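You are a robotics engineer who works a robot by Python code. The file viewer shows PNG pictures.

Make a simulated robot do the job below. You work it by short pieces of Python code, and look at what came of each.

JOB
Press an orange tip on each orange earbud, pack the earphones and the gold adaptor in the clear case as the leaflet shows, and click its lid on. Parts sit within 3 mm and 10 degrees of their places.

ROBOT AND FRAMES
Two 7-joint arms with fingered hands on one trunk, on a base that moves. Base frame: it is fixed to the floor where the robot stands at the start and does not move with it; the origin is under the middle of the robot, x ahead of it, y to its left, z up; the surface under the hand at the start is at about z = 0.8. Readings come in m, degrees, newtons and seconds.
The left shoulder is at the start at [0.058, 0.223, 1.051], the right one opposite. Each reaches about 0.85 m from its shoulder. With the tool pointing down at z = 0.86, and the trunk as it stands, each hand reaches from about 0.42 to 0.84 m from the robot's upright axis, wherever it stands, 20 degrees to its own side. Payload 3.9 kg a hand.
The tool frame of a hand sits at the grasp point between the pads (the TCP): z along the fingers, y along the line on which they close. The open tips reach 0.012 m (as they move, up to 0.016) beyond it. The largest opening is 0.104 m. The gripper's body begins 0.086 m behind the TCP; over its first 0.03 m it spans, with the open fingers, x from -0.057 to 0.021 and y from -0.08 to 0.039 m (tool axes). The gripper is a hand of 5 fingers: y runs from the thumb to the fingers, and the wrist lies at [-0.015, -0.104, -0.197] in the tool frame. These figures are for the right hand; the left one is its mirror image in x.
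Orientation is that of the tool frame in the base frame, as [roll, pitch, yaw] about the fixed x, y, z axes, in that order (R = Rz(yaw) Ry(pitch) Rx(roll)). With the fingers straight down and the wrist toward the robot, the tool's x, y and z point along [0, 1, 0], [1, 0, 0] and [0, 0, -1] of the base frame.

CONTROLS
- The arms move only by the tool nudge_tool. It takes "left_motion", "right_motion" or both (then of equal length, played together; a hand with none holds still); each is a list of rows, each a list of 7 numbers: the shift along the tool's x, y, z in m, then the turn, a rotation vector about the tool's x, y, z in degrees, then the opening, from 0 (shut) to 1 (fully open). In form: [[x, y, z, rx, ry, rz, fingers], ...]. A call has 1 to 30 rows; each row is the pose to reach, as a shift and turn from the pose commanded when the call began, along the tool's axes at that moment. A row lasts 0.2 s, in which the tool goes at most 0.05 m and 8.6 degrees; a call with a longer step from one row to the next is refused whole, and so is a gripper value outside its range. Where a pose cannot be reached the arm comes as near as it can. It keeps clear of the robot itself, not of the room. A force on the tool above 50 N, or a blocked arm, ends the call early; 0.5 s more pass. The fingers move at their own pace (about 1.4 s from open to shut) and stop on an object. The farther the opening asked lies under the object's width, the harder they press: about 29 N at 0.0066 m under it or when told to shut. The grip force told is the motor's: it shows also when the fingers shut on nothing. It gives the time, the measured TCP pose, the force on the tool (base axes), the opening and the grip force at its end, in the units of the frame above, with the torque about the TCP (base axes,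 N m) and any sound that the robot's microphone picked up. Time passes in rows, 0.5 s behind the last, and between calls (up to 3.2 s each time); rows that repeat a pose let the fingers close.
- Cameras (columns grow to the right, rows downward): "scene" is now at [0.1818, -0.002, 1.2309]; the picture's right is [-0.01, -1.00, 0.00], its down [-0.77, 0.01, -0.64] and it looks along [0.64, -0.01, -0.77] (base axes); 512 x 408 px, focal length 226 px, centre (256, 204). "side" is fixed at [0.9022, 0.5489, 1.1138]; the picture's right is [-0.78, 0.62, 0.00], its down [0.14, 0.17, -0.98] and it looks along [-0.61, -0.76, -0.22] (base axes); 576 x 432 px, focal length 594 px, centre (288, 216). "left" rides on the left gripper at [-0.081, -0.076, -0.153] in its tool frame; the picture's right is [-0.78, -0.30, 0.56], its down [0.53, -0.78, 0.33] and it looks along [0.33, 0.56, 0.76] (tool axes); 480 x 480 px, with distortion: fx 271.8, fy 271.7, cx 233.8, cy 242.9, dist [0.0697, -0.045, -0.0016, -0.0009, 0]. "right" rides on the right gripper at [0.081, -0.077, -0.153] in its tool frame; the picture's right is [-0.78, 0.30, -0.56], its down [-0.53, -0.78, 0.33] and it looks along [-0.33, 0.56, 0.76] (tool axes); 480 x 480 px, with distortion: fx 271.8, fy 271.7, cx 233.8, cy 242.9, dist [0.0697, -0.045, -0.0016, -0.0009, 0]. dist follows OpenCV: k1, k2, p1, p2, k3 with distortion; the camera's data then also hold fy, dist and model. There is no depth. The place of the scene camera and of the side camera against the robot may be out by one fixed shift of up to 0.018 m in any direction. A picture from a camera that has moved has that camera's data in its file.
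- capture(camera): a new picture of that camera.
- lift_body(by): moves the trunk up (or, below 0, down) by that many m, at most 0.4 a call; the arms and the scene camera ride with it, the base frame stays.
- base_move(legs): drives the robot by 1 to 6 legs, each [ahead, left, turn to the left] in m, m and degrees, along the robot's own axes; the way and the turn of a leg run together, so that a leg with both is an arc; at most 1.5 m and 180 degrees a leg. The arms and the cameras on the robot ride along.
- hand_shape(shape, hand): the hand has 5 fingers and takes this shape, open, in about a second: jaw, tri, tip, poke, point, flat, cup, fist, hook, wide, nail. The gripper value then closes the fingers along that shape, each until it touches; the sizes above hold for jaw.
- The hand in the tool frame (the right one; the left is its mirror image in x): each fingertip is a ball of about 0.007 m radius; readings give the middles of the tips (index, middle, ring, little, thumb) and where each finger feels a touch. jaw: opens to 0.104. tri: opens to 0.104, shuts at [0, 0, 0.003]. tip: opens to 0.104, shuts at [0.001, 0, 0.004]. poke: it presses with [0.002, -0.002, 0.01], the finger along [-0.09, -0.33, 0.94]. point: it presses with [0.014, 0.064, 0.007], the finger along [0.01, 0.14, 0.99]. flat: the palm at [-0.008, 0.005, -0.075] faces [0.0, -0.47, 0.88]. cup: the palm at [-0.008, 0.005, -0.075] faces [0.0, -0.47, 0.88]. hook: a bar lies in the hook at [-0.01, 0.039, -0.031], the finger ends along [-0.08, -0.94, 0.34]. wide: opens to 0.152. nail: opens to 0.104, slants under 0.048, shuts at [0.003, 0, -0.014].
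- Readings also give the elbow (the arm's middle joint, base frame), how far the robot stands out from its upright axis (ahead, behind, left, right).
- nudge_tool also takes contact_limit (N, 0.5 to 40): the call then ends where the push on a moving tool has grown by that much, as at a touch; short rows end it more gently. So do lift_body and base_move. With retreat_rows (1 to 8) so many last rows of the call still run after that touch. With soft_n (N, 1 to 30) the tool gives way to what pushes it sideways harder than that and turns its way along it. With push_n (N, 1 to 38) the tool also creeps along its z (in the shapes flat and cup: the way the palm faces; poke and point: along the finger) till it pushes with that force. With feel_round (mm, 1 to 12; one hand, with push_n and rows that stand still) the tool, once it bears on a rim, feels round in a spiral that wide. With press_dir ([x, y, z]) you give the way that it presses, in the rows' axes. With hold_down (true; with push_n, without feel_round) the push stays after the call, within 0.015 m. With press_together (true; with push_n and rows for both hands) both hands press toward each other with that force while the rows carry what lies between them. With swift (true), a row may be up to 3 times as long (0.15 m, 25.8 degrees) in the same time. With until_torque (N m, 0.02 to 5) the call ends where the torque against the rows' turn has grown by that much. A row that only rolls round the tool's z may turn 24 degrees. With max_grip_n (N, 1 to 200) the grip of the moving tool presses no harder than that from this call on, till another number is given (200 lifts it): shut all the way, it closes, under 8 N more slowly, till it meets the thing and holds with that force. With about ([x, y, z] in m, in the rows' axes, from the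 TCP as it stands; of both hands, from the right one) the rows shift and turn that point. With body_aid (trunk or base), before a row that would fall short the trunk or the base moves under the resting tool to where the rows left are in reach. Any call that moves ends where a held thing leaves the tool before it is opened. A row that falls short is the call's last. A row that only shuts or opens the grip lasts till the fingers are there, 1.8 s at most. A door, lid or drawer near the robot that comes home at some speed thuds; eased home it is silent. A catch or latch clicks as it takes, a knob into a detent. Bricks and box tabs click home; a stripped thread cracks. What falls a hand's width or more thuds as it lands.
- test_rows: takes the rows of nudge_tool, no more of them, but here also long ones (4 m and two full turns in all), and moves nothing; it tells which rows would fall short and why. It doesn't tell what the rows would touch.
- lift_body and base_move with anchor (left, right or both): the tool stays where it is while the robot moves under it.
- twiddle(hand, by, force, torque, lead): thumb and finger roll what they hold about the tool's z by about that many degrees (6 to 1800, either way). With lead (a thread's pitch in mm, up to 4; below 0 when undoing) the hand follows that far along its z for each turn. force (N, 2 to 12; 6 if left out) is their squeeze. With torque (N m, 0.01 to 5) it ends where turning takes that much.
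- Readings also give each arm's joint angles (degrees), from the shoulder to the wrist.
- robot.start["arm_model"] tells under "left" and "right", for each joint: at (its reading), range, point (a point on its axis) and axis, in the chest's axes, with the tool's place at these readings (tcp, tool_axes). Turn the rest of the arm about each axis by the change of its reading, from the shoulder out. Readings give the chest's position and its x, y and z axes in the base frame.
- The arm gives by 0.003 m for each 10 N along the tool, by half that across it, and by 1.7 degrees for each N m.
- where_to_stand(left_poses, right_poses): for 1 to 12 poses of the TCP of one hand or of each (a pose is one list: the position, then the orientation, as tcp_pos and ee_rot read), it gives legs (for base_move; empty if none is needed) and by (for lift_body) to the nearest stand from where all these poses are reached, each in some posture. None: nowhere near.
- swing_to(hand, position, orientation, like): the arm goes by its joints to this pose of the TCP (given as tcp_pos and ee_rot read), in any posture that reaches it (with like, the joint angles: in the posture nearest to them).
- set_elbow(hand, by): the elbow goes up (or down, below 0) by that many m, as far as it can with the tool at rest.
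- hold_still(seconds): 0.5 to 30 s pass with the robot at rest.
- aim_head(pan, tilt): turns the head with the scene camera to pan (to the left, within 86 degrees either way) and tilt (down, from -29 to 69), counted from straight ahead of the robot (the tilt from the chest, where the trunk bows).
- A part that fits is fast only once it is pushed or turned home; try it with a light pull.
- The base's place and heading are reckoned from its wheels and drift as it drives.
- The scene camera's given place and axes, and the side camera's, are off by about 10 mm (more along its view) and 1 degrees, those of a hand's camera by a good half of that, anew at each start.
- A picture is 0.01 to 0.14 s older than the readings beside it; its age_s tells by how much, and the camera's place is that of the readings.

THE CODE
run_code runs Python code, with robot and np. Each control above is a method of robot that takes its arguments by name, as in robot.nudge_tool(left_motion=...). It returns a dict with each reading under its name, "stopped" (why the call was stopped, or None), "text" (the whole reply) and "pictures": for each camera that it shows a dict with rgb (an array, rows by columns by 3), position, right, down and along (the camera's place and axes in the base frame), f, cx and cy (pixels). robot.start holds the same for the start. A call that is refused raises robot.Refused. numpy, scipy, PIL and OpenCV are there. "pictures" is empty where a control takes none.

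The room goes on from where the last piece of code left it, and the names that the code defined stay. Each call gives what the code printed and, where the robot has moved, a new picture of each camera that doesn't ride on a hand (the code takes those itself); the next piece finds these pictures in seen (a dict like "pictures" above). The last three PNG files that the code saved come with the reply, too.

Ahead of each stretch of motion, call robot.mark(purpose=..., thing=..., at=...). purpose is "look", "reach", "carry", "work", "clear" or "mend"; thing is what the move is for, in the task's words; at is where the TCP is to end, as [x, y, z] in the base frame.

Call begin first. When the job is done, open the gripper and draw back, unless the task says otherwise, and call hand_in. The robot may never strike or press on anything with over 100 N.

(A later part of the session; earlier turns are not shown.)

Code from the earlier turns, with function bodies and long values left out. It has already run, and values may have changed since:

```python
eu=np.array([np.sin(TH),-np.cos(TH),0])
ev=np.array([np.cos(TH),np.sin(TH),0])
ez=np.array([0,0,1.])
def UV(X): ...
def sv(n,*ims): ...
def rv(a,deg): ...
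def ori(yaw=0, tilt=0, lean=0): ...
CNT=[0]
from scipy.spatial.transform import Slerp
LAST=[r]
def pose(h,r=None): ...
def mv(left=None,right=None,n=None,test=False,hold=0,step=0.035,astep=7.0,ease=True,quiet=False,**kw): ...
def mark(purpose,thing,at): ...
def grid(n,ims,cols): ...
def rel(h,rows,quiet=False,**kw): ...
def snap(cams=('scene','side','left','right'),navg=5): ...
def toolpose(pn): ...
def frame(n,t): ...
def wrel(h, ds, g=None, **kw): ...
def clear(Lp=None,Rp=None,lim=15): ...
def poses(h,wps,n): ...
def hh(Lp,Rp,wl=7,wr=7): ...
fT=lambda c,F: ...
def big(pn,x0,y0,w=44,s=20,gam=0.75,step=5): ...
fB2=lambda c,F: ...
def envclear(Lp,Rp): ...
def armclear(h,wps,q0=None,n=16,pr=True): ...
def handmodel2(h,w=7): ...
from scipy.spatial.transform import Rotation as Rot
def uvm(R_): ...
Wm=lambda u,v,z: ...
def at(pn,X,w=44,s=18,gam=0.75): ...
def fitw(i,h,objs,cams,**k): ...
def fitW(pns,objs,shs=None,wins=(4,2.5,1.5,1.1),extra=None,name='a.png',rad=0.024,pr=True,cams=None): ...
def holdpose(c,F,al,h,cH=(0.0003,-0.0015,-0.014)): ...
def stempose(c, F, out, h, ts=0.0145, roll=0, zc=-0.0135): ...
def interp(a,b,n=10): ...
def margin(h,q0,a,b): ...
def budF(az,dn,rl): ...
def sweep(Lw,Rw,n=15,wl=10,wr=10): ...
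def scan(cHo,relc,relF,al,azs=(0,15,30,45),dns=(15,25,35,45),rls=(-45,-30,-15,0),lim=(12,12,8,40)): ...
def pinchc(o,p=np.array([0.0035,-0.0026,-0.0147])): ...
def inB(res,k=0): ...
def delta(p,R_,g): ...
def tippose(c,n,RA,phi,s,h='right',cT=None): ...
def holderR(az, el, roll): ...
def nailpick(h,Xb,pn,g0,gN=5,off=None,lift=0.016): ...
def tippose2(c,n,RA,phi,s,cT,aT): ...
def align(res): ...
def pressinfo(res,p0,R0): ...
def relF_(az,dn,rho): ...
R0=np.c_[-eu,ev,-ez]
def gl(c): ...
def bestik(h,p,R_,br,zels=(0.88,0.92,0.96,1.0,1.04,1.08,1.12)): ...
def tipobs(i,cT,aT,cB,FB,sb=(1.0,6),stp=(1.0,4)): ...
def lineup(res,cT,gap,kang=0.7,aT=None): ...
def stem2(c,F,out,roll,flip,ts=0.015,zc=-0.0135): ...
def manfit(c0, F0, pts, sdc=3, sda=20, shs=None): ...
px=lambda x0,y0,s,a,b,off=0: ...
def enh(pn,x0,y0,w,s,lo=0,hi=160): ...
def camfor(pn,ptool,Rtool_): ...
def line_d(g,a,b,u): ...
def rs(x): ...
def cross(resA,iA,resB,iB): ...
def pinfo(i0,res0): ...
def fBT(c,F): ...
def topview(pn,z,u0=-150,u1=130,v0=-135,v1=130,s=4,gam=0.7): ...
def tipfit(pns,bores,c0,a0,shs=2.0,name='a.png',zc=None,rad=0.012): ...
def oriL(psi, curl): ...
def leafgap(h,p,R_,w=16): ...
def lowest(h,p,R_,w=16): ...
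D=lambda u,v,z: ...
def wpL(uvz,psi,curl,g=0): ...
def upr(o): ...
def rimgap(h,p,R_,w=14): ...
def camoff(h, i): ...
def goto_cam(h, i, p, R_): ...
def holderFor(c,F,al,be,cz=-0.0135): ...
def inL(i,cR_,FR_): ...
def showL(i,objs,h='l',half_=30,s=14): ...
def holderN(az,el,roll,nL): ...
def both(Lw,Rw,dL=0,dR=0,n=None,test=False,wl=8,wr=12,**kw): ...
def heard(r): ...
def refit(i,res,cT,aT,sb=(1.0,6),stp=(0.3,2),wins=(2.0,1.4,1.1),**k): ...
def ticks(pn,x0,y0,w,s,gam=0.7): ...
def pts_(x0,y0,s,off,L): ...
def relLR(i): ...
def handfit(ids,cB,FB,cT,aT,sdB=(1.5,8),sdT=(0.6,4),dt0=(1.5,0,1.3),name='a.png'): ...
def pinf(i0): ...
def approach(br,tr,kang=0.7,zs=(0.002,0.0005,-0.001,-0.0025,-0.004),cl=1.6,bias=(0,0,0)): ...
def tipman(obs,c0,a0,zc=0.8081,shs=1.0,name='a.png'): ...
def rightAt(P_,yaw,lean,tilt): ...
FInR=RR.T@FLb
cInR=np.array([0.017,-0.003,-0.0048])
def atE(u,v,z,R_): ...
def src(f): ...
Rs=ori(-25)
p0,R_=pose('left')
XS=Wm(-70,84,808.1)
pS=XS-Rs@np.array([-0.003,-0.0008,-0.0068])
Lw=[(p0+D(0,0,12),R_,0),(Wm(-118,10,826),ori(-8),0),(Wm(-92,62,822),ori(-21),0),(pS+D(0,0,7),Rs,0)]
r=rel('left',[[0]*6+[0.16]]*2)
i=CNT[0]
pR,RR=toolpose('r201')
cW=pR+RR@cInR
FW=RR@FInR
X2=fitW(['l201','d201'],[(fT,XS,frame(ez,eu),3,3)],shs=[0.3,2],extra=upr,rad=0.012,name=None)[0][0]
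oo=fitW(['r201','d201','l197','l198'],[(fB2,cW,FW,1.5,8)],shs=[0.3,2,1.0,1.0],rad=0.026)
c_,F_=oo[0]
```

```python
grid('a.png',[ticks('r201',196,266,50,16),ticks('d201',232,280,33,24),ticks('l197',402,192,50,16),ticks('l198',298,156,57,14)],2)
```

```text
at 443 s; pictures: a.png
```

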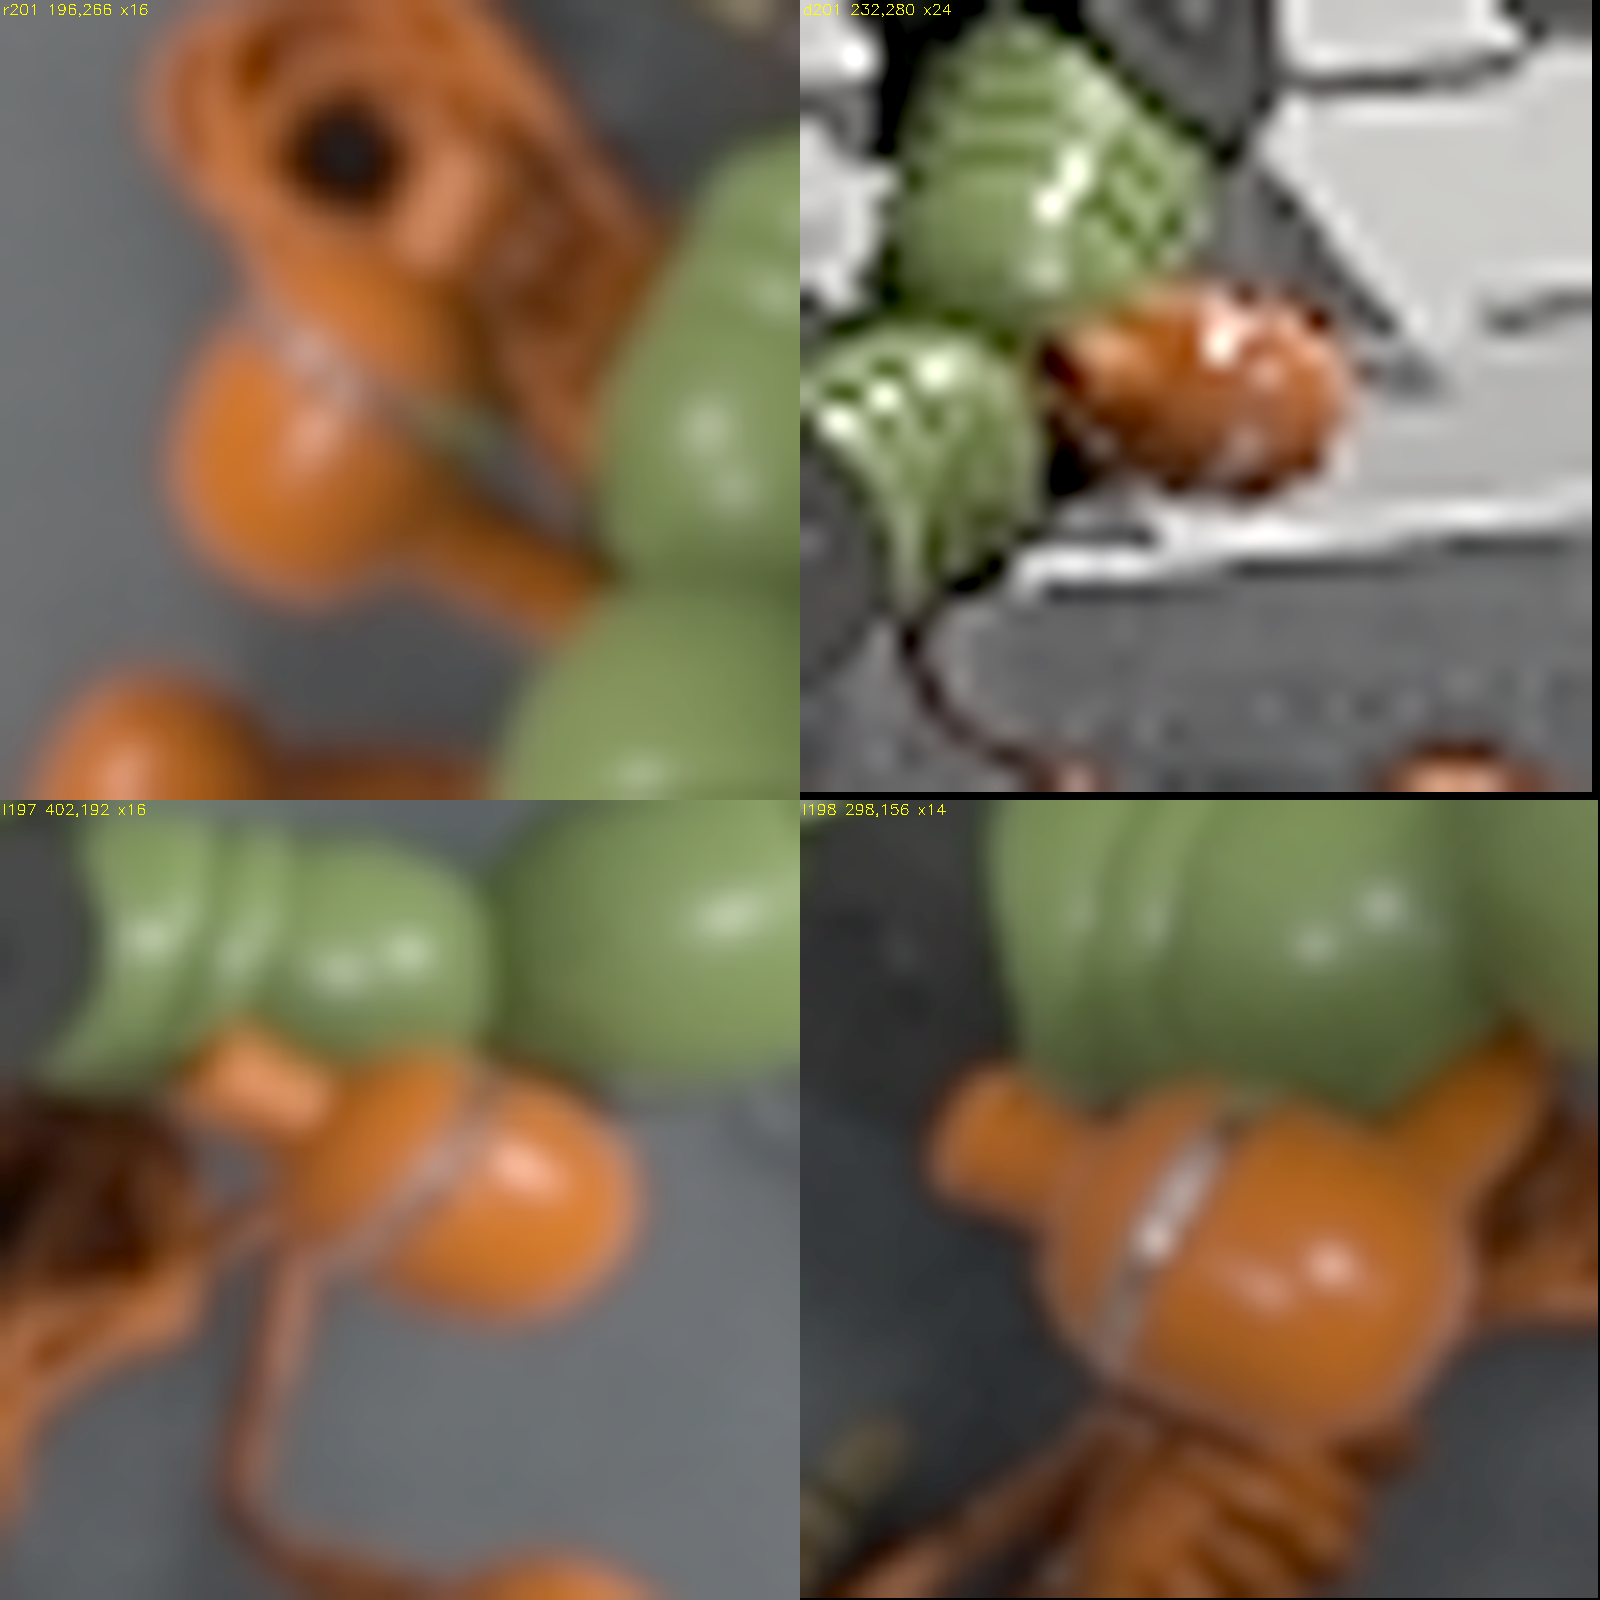

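```python
pts=[('r201',px(196,266,16,302,468),(0,0),0.5),('r201',px(196,266,16,458,178),(14.2,0),0.8),('r201',px(196,266,16,545,598),(0,11),1.2),
('d201',px(232,280,24,1245,392,800),(0,0),0.6),('d201',px(232,280,24,1065,365,800),(14.2,0),0.6),
('l197',px(402,192,16,510,400),(0,0),0.6),('l197',px(402,192,16,212,265),(14.2,0),0.6),
('l198',px(298,156,14,1310,480,800),(0,0),0.7),('l198',px(298,156,14,965,330,800),(14.2,0),0.7),('l198',px(298,156,14,1500,290,800),(0,11),2)]
c_,F_=manfit(cW,FW,pts,shs={'r201':0.3,'d201':2.0,'l197':2.0,'l198':2.5})
print((UV(c_)*1000).round(1),uvm(F_)); print('in R',(RR.T@(c_-pR)*1000).round(1),(RR.T@F_).T.round(2))
oo=fitW(['r201','d201','l197','l198'],[(fB2,c_,F_,0.8,4)],shs=[0.3,2,2.5,2.5],wins=(2.5,1.5,1.1),rad=0.024)
c2,F2=oo[0]; print('in R',(RR.T@(c2-pR)*1000).round(1),(RR.T@F2).T.round(2))
```

```text
res [-0.4  0.3  1.1 -1.9 -0.2  0.2  0.1 -0.6 -0.1  1.  -0.3  0.3  0.6 -0.3  1.   0.1 -0.   0.  -1.1 -0.2] shifts {'d201': [0.3, -2.4], 'l197': [-2.2, 0.2], 'l198': [-5.8, -0.6], 'r201': [-0.0, 0.1]}
[-37.  -32.7 847.4] [[-0.51  0.81  0.3 ]
 [ 0.73  0.59 -0.34]
 [-0.45  0.05 -0.89]]
in R [16.7 -1.5 -2.5] [[ 0.06  0.87 -0.49]
 [-0.95 -0.1  -0.29]
 [-0.3   0.49  0.82]]
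  fit [-37.  -32.4 847.4] [[-0.53, 0.78, 0.33], [0.71, 0.62, -0.33]]
  shifts [-0.  -0.  -0.3  2.5  2.6 -0.8 -0.1 -0.8]
in R [16.5 -1.3 -2.7] [[ 0.11  0.86 -0.49]
 [-0.95 -0.06 -0.31]
 [-0.3   0.5   0.81]]
at 443 s; pictures: a.png
```

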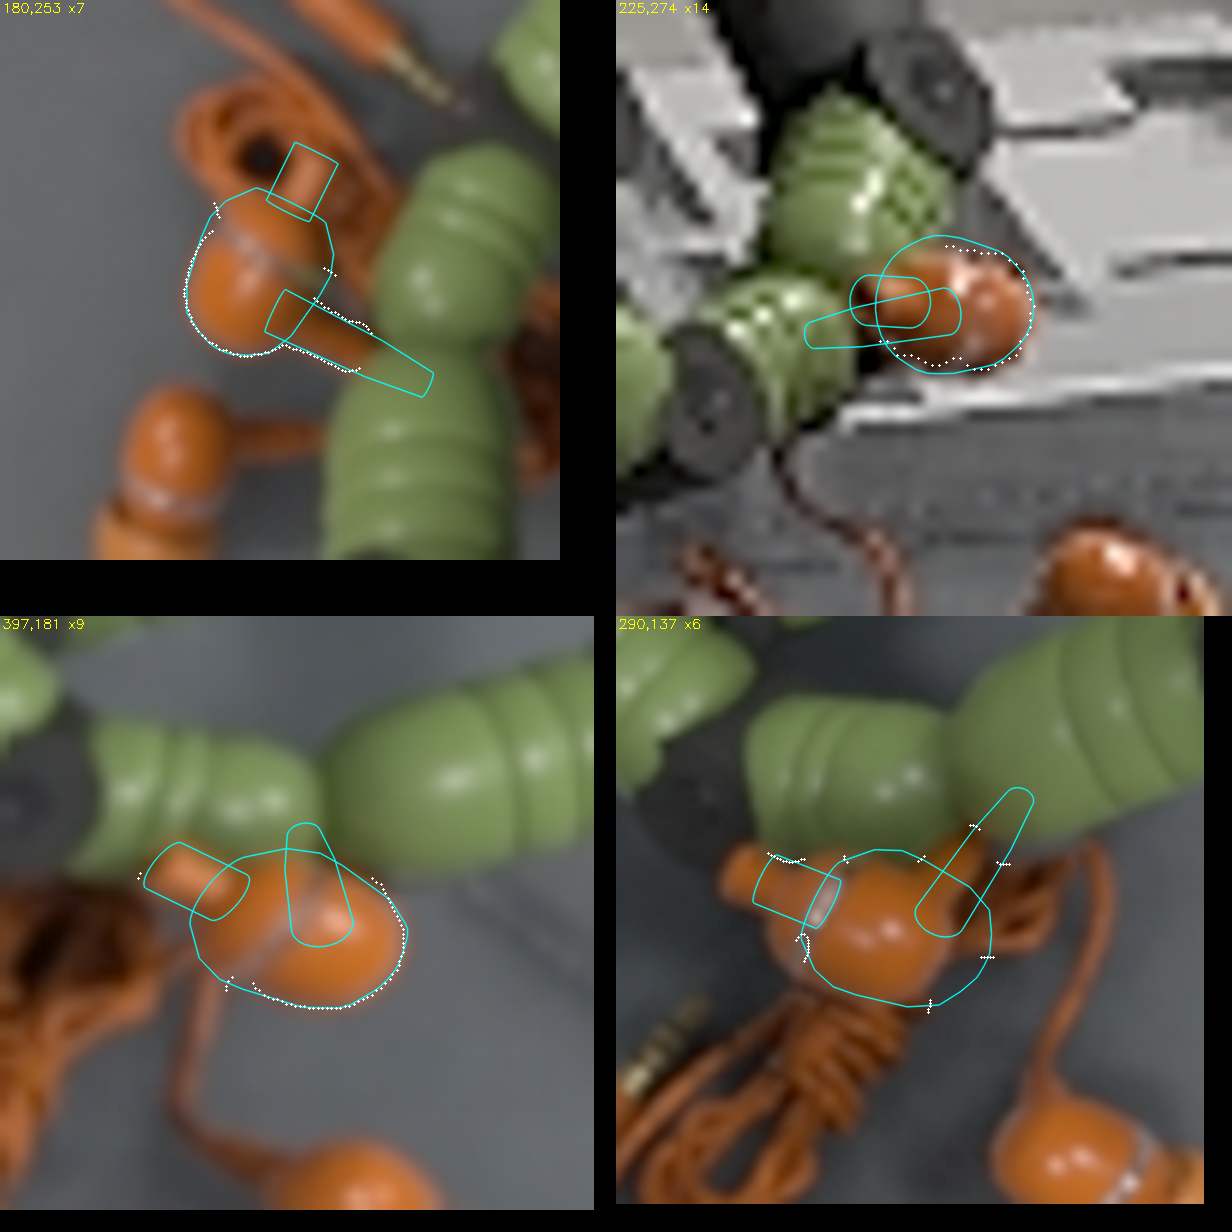

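```python
cInR=np.array([16.7,-1.9,-3.3])/1000; FInR=frame(np.array([0.08,0.86,-0.5]),np.array([-0.95,-0.06,-0.30]))
# relative geometry
pR,RR=toolpose('r201'); cW=pR+RR@cInR; FW=RR@FInR
for al in (-45,-35,-30,-25,-20,-15,-10,0):
    print(al,[ (be,hh(holderFor(cW,FW,al,be,-0.0145),(pR,RR),8,0)[0][0],hh(holderFor(cW,FW,al,be,-0.0145),(pR,RR),16,0)[0]) for be in (-10,0,10)])
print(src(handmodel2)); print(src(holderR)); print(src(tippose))
```

```text
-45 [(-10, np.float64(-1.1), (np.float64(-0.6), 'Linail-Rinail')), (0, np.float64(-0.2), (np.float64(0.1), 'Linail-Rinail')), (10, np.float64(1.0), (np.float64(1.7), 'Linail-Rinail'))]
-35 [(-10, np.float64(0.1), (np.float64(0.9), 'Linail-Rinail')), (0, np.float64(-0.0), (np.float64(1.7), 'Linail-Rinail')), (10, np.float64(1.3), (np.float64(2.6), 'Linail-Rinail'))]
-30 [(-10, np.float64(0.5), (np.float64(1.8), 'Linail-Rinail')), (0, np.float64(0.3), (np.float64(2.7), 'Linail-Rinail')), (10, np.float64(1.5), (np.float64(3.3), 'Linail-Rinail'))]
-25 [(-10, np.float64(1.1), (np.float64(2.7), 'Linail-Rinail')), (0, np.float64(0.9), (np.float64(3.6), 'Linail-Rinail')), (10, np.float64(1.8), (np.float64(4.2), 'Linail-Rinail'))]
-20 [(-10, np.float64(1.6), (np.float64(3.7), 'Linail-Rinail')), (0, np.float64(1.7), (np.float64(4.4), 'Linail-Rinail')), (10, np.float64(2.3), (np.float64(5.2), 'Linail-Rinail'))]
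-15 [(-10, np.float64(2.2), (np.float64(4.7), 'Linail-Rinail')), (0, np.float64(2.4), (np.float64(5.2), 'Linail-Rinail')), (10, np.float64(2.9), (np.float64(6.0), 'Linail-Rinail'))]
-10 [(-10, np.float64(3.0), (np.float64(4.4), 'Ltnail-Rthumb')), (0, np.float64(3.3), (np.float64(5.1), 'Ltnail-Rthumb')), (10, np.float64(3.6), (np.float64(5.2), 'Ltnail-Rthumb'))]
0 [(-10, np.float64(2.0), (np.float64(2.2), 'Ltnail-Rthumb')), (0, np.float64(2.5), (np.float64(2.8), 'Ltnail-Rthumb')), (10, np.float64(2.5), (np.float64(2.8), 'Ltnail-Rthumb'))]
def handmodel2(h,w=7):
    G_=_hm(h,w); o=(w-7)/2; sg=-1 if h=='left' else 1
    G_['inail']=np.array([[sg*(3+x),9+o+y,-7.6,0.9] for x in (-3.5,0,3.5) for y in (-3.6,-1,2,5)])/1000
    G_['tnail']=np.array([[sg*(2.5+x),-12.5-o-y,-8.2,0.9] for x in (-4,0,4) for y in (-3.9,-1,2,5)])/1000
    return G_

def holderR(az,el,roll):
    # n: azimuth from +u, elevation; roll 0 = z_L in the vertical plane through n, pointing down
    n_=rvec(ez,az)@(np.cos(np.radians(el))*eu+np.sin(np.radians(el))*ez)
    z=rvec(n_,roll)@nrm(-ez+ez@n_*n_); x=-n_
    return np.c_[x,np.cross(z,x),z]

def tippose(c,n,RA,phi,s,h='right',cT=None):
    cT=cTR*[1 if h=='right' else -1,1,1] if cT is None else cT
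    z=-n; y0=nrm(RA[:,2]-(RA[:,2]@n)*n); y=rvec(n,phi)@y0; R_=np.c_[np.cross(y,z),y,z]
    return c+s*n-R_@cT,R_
at 443 s; pictures: none, as the robot has not moved
```

```python
anc=Wm(-45,-17,818)
qL=LAST[0]['left_joint angles']; qR=LAST[0]['right_joint angles']
RLp,n_=holderN(-16,56,0,np.array([-0.995,0.0,0.05]))
ang=lambda a,b:np.degrees(Rot.from_matrix(a.T@b).magnitude())
res=[]
for yaw in range(10,90,10):
  for lean in (-20,-10,0,10,20,30):
    for tilt in (10,20,30,40,50,60):
        Rr=rv(eu,lean)@rv(ev,tilt)@rv(ez,yaw)@R0
        F=Rr@FInR
        se=anc+D(0,0,36)-0.006*F[:,1]*[1,1,0]; c=se-0.0185*F[:,1]; pr=c-Rr@cInR
        for al in (-22,-12):
            pl,Rl=holderFor(c,F,al,0,-0.0145)
            if Rl[2,2]>-0.2: continue
            e=envclear((pl,Rl),(pr,Rr))
            if e<10: continue
            res.append((ang(Rr,RR)+0.7*ang(Rl,RLp),yaw,lean,tilt,al,round(e),pr,Rr,pl,Rl,F))
res.sort(key=lambda x:x[0]); print(len(res))
for x in res[:25]:
    mL=margin('left',qL,pose('left'),(x[8],x[9])); mR=margin('right',qR,pose('right'),(x[6],x[7]))
    print(round(x[0]),x[1:6],'Rturn %d Lturn-to-press %d'%(ang(x[7],RR),ang(x[9],RLp)),'L',np.round(mL[:3]),'R',np.round(mR[:3]),'hh',hh((x[8],x[9]),(x[6],x[7]),8,0)[0][0],uvm(x[10])[:2].tolist(),'zL',uvm(x[9])[2])
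```

```text
14
86 (40, -20, 50, -12, 11) Rturn 32 Lturn-to-press 76 L [ 34.  34. 127.] R [27. 27. 37.] hh 2.9 [[-0.01, 0.84, 0.54], [0.72, 0.38, -0.58]] zL [ 0.85  0.29 -0.44]
89 (30, -20, 50, -12, 12) Rturn 34 Lturn-to-press 77 L [ 39.  43. 132.] R [26. 26. 44.] hh 2.9 [[0.06, 0.9, 0.42], [0.78, 0.22, -0.59]] zL [ 0.89  0.14 -0.43]
89 (20, -10, 50, -12, 10) Rturn 39 Lturn-to-press 71 L [ 39.  46. 129.] R [23. 23. 33.] hh 2.9 [[0.15, 0.88, 0.46], [0.82, 0.16, -0.56]] zL [ 0.91  0.06 -0.4 ]
90 (30, -10, 60, -22, 12) Rturn 44 Lturn-to-press 65 L [ 39.  41. 129.] R [ 24.  24. -12.] hh 1.4 [[0.18, 0.81, 0.55], [0.68, 0.3, -0.67]] zL [ 0.9   0.09 -0.43]
90 (20, 0, 60, -22, 11) Rturn 47 Lturn-to-press 61 L [ 39.  44. 127.] R [ 22.  22. -21.] hh 1.4 [[0.25, 0.78, 0.57], [0.71, 0.25, -0.66]] zL [ 0.91  0.02 -0.42]
90 (40, -20, 60, -22, 12) Rturn 41 Lturn-to-press 69 L [ 39.  39. 130.] R [27. 27. -3.] hh 1.4 [[0.13, 0.84, 0.53], [0.64, 0.34, -0.69]] zL [ 0.88  0.15 -0.45]
92 (30, -10, 60, -12, 15) Rturn 44 Lturn-to-press 68 L [ 36.  36. 133.] R [ 24.  24. -12.] hh 2.9 [[0.18, 0.81, 0.55], [0.68, 0.3, -0.67]] zL [ 0.82  0.19 -0.55]
92 (20, 0, 60, -12, 15) Rturn 47 Lturn-to-press 63 L [ 38.  38. 133.] R [ 22.  22. -21.] hh 2.9 [[0.25, 0.78, 0.57], [0.71, 0.25, -0.66]] zL [ 0.83  0.13 -0.54]
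93 (40, -20, 60, -12, 12) Rturn 41 Lturn-to-press 73 L [ 35.  35. 134.] R [27. 27. -3.] hh 2.9 [[0.13, 0.84, 0.53], [0.64, 0.34, -0.69]] zL [ 0.78  0.24 -0.57]
94 (30, -20, 60, -22, 15) Rturn 43 Lturn-to-press 73 L [ 38.  43. 135.] R [25. 25.  6.] hh 1.4 [[0.18, 0.9, 0.4], [0.68, 0.18, -0.71]] zL [ 0.9   0.01 -0.44]
94 (20, -10, 60, -22, 13) Rturn 46 Lturn-to-press 68 L [ 38.  44. 132.] R [23. 23. -1.] hh 1.4 [[0.25, 0.87, 0.43], [0.71, 0.13, -0.69]] zL [ 0.91 -0.05 -0.42]
95 (20, -20, 50, -12, 13) Rturn 39 Lturn-to-press 79 L [ 38.  39. 133.] R [25. 25. 51.] hh 2.9 [[0.15, 0.94, 0.3], [0.82, 0.06, -0.58]] zL [ 0.91 -0.01 -0.41]
95 (20, -10, 60, -12, 17) Rturn 46 Lturn-to-press 70 L [ 39.  40. 137.] R [23. 23. -1.] hh 2.9 [[0.25, 0.87, 0.43], [0.71, 0.13, -0.69]] zL [ 0.83  0.03 -0.55]
96 (30, -20, 60, -12, 17) Rturn 43 Lturn-to-press 75 L [ 37.  37. 137.] R [25. 25.  6.] hh 2.9 [[0.18, 0.9, 0.4], [0.68, 0.18, -0.71]] zL [ 0.82  0.09 -0.57]
at 443 s; pictures: none, as the robot has not moved
```

```python
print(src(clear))
res=[]
for yaw in range(0,50,10):
  for lean in (-35,-28,-20,-12):
    for tilt in (35,40,45,50,55):
        Rr=rv(eu,lean)@rv(ev,tilt)@rv(ez,yaw)@R0
        F=Rr@FInR
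        se=anc+D(-4,0,38); c=se-0.0185*F[:,1]; pr=c-Rr@cInR
        for al in (-15,-8):
            pl,Rl=holderFor(c,F,al,0,-0.0145)
            e=envclear((pl,Rl),(pr,Rr))
            if e<11: continue
            res.append((ang(Rr,RR)+0.7*ang(Rl,RLp),yaw,lean,tilt,al,round(e),pr,Rr,pl,Rl,F))
res.sort(key=lambda x:x[0]); print(len(res))
for x in res[:40]:
    mL=margin('left',qL,pose('left'),(x[8],x[9])); mR=margin('right',qR,pose('right'),(x[6],x[7]))
    if mR[2]<35: continue
    print(round(x[0]),x[1:6],'Rturn %d Lturn %d'%(ang(x[7],RR),ang(x[9],RLp)),'L',np.round(mL[:3]),'R',np.round(mR[:3]),'hh',hh((x[8],x[9]),(x[6],x[7]),8,0)[0][0],uvm(x[10])[:2].tolist(),'zL',uvm(x[9])[2],[(k,round(v)) for k,v in clear((x[8],x[9]),(x[6],x[7]),60) if 'tray' in k or 'adap' in k][:3])
```

```text
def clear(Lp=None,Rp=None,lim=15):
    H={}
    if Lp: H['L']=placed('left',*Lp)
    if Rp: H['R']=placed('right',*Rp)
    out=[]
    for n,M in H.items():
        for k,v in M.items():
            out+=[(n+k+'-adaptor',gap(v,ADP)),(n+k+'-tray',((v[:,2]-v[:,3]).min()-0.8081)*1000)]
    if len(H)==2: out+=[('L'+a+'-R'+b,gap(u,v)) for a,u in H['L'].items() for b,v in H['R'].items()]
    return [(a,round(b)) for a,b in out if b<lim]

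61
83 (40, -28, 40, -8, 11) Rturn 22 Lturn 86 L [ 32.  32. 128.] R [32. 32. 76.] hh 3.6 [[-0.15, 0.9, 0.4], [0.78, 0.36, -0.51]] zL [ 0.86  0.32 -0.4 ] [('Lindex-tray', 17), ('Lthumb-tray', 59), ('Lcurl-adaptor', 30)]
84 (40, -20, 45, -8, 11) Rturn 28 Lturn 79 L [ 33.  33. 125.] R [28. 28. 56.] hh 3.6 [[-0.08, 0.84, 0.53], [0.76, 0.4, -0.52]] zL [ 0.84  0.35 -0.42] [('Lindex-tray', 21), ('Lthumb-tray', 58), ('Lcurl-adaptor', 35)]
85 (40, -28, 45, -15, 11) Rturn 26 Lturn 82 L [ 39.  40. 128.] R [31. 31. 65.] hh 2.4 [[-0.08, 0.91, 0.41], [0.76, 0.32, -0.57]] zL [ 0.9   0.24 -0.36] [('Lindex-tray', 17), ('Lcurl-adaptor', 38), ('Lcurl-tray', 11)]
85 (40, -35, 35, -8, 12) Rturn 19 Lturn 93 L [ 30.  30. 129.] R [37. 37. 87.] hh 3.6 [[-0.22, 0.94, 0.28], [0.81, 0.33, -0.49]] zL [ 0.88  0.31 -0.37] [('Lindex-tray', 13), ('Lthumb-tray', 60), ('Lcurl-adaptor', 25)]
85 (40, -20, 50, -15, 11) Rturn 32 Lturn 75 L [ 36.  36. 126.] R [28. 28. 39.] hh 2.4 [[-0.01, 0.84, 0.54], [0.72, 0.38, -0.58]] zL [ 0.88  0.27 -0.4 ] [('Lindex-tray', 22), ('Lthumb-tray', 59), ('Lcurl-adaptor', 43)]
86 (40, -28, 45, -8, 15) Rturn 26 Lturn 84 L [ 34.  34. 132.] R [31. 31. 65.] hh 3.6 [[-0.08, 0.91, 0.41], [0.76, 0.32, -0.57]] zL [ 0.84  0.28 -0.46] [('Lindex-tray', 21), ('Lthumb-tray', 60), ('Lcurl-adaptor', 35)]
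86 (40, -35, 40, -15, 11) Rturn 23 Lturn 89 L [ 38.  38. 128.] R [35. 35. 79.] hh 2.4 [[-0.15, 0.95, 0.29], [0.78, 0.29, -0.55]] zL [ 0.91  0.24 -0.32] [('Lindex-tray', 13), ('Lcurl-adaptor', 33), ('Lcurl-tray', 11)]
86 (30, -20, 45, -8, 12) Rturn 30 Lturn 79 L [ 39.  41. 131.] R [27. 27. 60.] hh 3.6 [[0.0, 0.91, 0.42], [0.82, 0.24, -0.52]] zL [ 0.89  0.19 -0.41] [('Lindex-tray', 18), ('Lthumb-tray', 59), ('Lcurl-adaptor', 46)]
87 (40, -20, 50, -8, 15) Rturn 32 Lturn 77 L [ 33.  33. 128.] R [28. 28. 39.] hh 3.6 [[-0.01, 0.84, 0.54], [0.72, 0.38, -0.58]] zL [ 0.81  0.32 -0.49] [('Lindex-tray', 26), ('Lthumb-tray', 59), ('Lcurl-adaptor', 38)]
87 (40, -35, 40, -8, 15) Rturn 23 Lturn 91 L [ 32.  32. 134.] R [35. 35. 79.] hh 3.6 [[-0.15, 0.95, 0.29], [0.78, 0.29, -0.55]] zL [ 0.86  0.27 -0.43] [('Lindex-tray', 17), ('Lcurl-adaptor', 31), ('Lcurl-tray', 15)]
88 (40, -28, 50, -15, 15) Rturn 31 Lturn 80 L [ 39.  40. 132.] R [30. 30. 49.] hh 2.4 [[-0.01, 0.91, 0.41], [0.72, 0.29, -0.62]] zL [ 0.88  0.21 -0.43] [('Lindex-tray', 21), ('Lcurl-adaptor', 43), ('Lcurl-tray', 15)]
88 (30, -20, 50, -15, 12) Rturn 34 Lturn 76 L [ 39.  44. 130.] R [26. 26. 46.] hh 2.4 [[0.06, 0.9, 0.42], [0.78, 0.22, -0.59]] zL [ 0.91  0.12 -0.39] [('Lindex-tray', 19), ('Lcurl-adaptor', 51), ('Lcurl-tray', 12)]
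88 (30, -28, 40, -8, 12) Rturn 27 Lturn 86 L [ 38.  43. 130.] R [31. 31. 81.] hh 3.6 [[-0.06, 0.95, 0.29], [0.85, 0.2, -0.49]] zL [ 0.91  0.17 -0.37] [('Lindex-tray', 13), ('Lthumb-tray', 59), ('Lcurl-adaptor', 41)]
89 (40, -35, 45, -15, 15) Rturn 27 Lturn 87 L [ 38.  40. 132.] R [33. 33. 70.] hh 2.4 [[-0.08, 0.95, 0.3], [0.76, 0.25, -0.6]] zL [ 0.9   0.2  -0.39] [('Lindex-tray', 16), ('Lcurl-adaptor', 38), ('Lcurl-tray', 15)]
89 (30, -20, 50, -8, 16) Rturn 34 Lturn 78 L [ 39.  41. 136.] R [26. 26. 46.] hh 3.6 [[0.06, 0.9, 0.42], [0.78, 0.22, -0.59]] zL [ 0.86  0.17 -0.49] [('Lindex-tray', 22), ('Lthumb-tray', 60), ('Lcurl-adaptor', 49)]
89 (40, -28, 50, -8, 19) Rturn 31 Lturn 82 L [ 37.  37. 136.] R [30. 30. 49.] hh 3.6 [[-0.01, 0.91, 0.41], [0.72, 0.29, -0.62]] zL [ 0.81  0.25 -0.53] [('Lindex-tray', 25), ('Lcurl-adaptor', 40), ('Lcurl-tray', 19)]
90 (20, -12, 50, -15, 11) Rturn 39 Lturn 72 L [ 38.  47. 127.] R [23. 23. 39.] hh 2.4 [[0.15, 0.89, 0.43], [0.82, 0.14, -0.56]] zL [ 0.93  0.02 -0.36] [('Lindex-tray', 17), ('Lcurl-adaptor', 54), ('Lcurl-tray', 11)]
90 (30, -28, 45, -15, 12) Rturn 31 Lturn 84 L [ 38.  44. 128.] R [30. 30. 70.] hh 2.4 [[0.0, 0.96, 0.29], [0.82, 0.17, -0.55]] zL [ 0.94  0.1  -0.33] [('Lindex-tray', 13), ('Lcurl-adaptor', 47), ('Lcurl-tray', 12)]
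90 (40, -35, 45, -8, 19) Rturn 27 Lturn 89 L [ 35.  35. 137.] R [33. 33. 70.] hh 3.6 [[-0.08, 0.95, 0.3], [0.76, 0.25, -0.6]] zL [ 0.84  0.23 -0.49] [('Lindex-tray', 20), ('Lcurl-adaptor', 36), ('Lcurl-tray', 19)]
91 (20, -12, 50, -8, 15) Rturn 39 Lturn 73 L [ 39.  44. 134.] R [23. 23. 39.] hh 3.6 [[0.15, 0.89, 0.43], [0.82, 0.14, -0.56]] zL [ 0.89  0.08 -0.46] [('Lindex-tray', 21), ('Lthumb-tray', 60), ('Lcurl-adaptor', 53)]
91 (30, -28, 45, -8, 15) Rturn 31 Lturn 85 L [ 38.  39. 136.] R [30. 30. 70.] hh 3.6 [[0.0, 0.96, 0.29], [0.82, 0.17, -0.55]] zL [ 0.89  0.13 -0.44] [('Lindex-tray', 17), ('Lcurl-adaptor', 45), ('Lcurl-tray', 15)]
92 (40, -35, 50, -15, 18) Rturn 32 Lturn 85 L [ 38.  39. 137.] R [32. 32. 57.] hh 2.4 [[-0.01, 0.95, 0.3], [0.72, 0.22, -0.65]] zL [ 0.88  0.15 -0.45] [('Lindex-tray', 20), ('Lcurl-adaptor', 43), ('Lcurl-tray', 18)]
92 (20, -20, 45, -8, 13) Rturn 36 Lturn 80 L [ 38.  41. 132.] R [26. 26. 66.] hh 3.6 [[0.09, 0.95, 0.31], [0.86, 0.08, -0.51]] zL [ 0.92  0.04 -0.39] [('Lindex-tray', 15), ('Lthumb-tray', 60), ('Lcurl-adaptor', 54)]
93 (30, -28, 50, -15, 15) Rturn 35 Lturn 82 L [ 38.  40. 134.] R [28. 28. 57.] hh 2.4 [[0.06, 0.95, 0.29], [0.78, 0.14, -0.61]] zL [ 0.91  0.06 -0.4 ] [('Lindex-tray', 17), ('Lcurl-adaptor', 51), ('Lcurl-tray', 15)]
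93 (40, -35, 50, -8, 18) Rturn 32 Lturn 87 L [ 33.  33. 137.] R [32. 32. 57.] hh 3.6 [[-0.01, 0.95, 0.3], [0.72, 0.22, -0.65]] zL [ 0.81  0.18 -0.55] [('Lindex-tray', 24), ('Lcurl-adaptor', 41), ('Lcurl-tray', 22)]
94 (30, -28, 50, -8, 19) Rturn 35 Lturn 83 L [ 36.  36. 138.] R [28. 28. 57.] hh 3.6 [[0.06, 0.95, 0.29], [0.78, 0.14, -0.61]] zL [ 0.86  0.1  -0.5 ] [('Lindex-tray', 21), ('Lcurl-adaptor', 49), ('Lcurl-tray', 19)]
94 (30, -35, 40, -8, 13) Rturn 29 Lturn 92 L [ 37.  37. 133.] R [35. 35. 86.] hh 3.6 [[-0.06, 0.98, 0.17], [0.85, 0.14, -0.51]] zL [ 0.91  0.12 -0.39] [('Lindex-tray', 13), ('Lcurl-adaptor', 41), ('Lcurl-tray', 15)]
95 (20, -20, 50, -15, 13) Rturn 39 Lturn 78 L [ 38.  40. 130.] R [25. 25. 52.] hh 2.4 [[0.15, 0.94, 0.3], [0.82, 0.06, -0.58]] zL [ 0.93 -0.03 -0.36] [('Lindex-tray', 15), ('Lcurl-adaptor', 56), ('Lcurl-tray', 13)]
at 443 s; pictures: none, as the robot has not moved
```

```python
Rr=rv(eu,-28)@rv(ev,47)@rv(ez,37)@R0; F=Rr@FInR
se=anc+D(-2,0,37); c=se-0.0185*F[:,1]; pr=c-Rr@cInR
AL=-12
pl,Rl=holderFor(c,F,AL,0,-0.0145)
print('bud',UV(c)*1000,'pr',UV(pr)*1000,'pl',UV(pl)*1000,envclear((pl,Rl),(pr,Rr)))
print(lowest('left',pl,Rl)); print(lowest('right',pr,Rr,0))
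pre=pl-0.022*Rl[:,2]
p0,R_=pose('left'); print(lowest('left',pre,Rl))
Rm=Slerp([0,1],Rot.from_matrix([R_,Rl]))
Lw=[(p0+D(-2,0,18),R_,0.16),(Wm(-96,58,846),Rm(0.2).as_matrix(),0.18),(Wm(-104,10,868),Rm(0.6).as_matrix(),0.2),(pre+D(-12,2,8),Rm(0.92).as_matrix(),0.2),(pre,Rl,0.2)]
Rw=[(pr,Rr,0)]
both(Lw,Rw,dR=5,test=True,wl=18,wr=0); armclear('left',Lw); armclear('right',Rw)
# cord span along the right's path
print([round(float(np.linalg.norm(p+R@(cInR+0.0185*FInR[:,1])-anc)*1000)) for p,R in poses('right',Rw,6)])
```

```text
bud [-61.131 -21.911 865.883] pr [-55.228 -16.941 850.591] pl [-48.632 -21.666 857.83 ] 13
{'index': [-97.0, -10.0, np.float64(823.9)], 'thumb': [-54.0, -28.0, np.float64(871.4)], 'curl': [-96.0, -42.0, np.float64(821.5)], 'palm': [-139.0, -71.0, np.float64(846.5)], 'cam': [-154.0, -3.0, np.float64(1001.2)], 'inail': [-64.0, -18.0, np.float64(844.8)], 'tnail': [-50.0, -29.0, np.float64(870.6)]}
{'index': [-54.0, 6.0, np.float64(853.5)], 'thumb': [-32.0, -37.0, np.float64(851.3)], 'curl': [-10.0, 38.0, np.float64(832.4)], 'palm': [25.0, 43.0, np.float64(856.6)], 'cam': [103.0, -58.0, np.float64(987.6)], 'inail': [-50.0, -13.0, np.float64(853.9)], 'tnail': [-43.0, -27.0, np.float64(853.2)]}
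{'index': [-117.0, -15.0, np.float64(833.3)], 'thumb': [-74.0, -32.0, np.float64(880.7)], 'curl': [-115.0, -47.0, np.float64(830.9)], 'palm': [-158.0, -76.0, np.float64(855.9)], 'cam': [-173.0, -7.0, np.float64(1010.6)], 'inail': [-83.0, -22.0, np.float64(854.2)], 'tnail': [-69.0, -33.0, np.float64(880.0)]}
21 hands [27, 28, 28, 29, 31, 33, 33, 33, 34, 37, 40, 44, 45, 43, 42, 41, 39, 37, 35, 28, 23] Linail-Rinail
env [14, 14, 14, 14, 14, 19, 19, 20, 20, 21, 21, 22, 22, 23, 23, 23, 24, 24, 24, 24, 23]
every row is in reach
left forearm-table min 146 (row 0) end 149 | margin min 38 end 41 | elbow z end 0.964 [ 80.  35. -68. 103.  81. -71. 129.]
right forearm-table min 60 (row 15) end 60 | margin min 29 end 29 | elbow z end 0.915 [ 63.  46. -62. 114.  52. -39.  82.]
[30, 30, 31, 33, 35, 37]
at 443 s; pictures: scene, side
```

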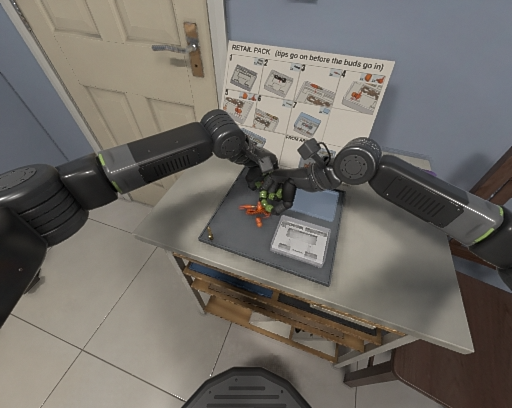

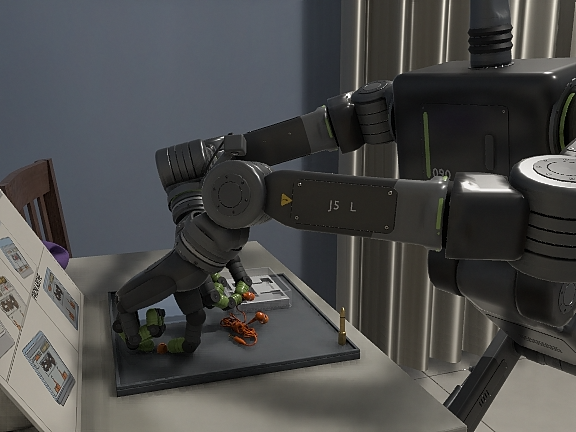

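```python
mark('reach','left earbud',pl)
r=both(Lw,Rw,dR=5); print(r.get('right_touch'))
snap(navg=6); i=CNT[0]
pR,RR=toolpose('r%d'%i); cW=pR+RR@cInR; FW=RR@FInR
grid('a.png',[at('l%d'%i,cW,56,14),at('r%d'%i,cW,56,14),at('s%d'%i,cW,36,21),at('d%d'%i,cW,70,11)],2)
sv('b.png',at('l%d'%i,cW,240,4),at('r%d'%i,cW,240,4))
```

```text
stopped: None | clock 447.2 | {'right_touch': [[0.0035, -0.0017, -0.0084], None, None, None, [0.0034, -0.004, -0.008]], "left joints allow a turn about the tool's z of": [70.0, -100.0], "right joints allow a turn about the tool's z of": [130.0, -20.0], 'stops so far': 1}
left uvz [-68.31  -26.026 869.6  ] rot [-117.2, 22.1, 161.2] F [-1.1, 0.6, 0.4] T [-0.01, 0.03, 0.02] w 0.0195 gf 0.0 idx [-0.0034, 0.017, -0.0148] th [-0.0028, -0.0182, -0.0148] q [79.8, 35.3, -67.7, 103.1, 81.1, -70.4, 128.8]
right uvz [-57.141 -17.957 850.5  ] rot [178.9, -53.1, 94.5] F [-0.6, 0.1, -0.1] T [0.0, 0.0, 0.01] w 0.0002 gf 7.1 idx [0.0037, 0.0036, -0.0144] th [0.0029, -0.0083, -0.0148] q [61.8, 45.3, -61.6, 114.4, 52.1, -39.5, 81.4]
[[0.0035, -0.0017, -0.0084], None, None, None, [0.0034, -0.004, -0.008]]
snap 202
at 447 s; pictures: scene, side, a.png, b.png
```

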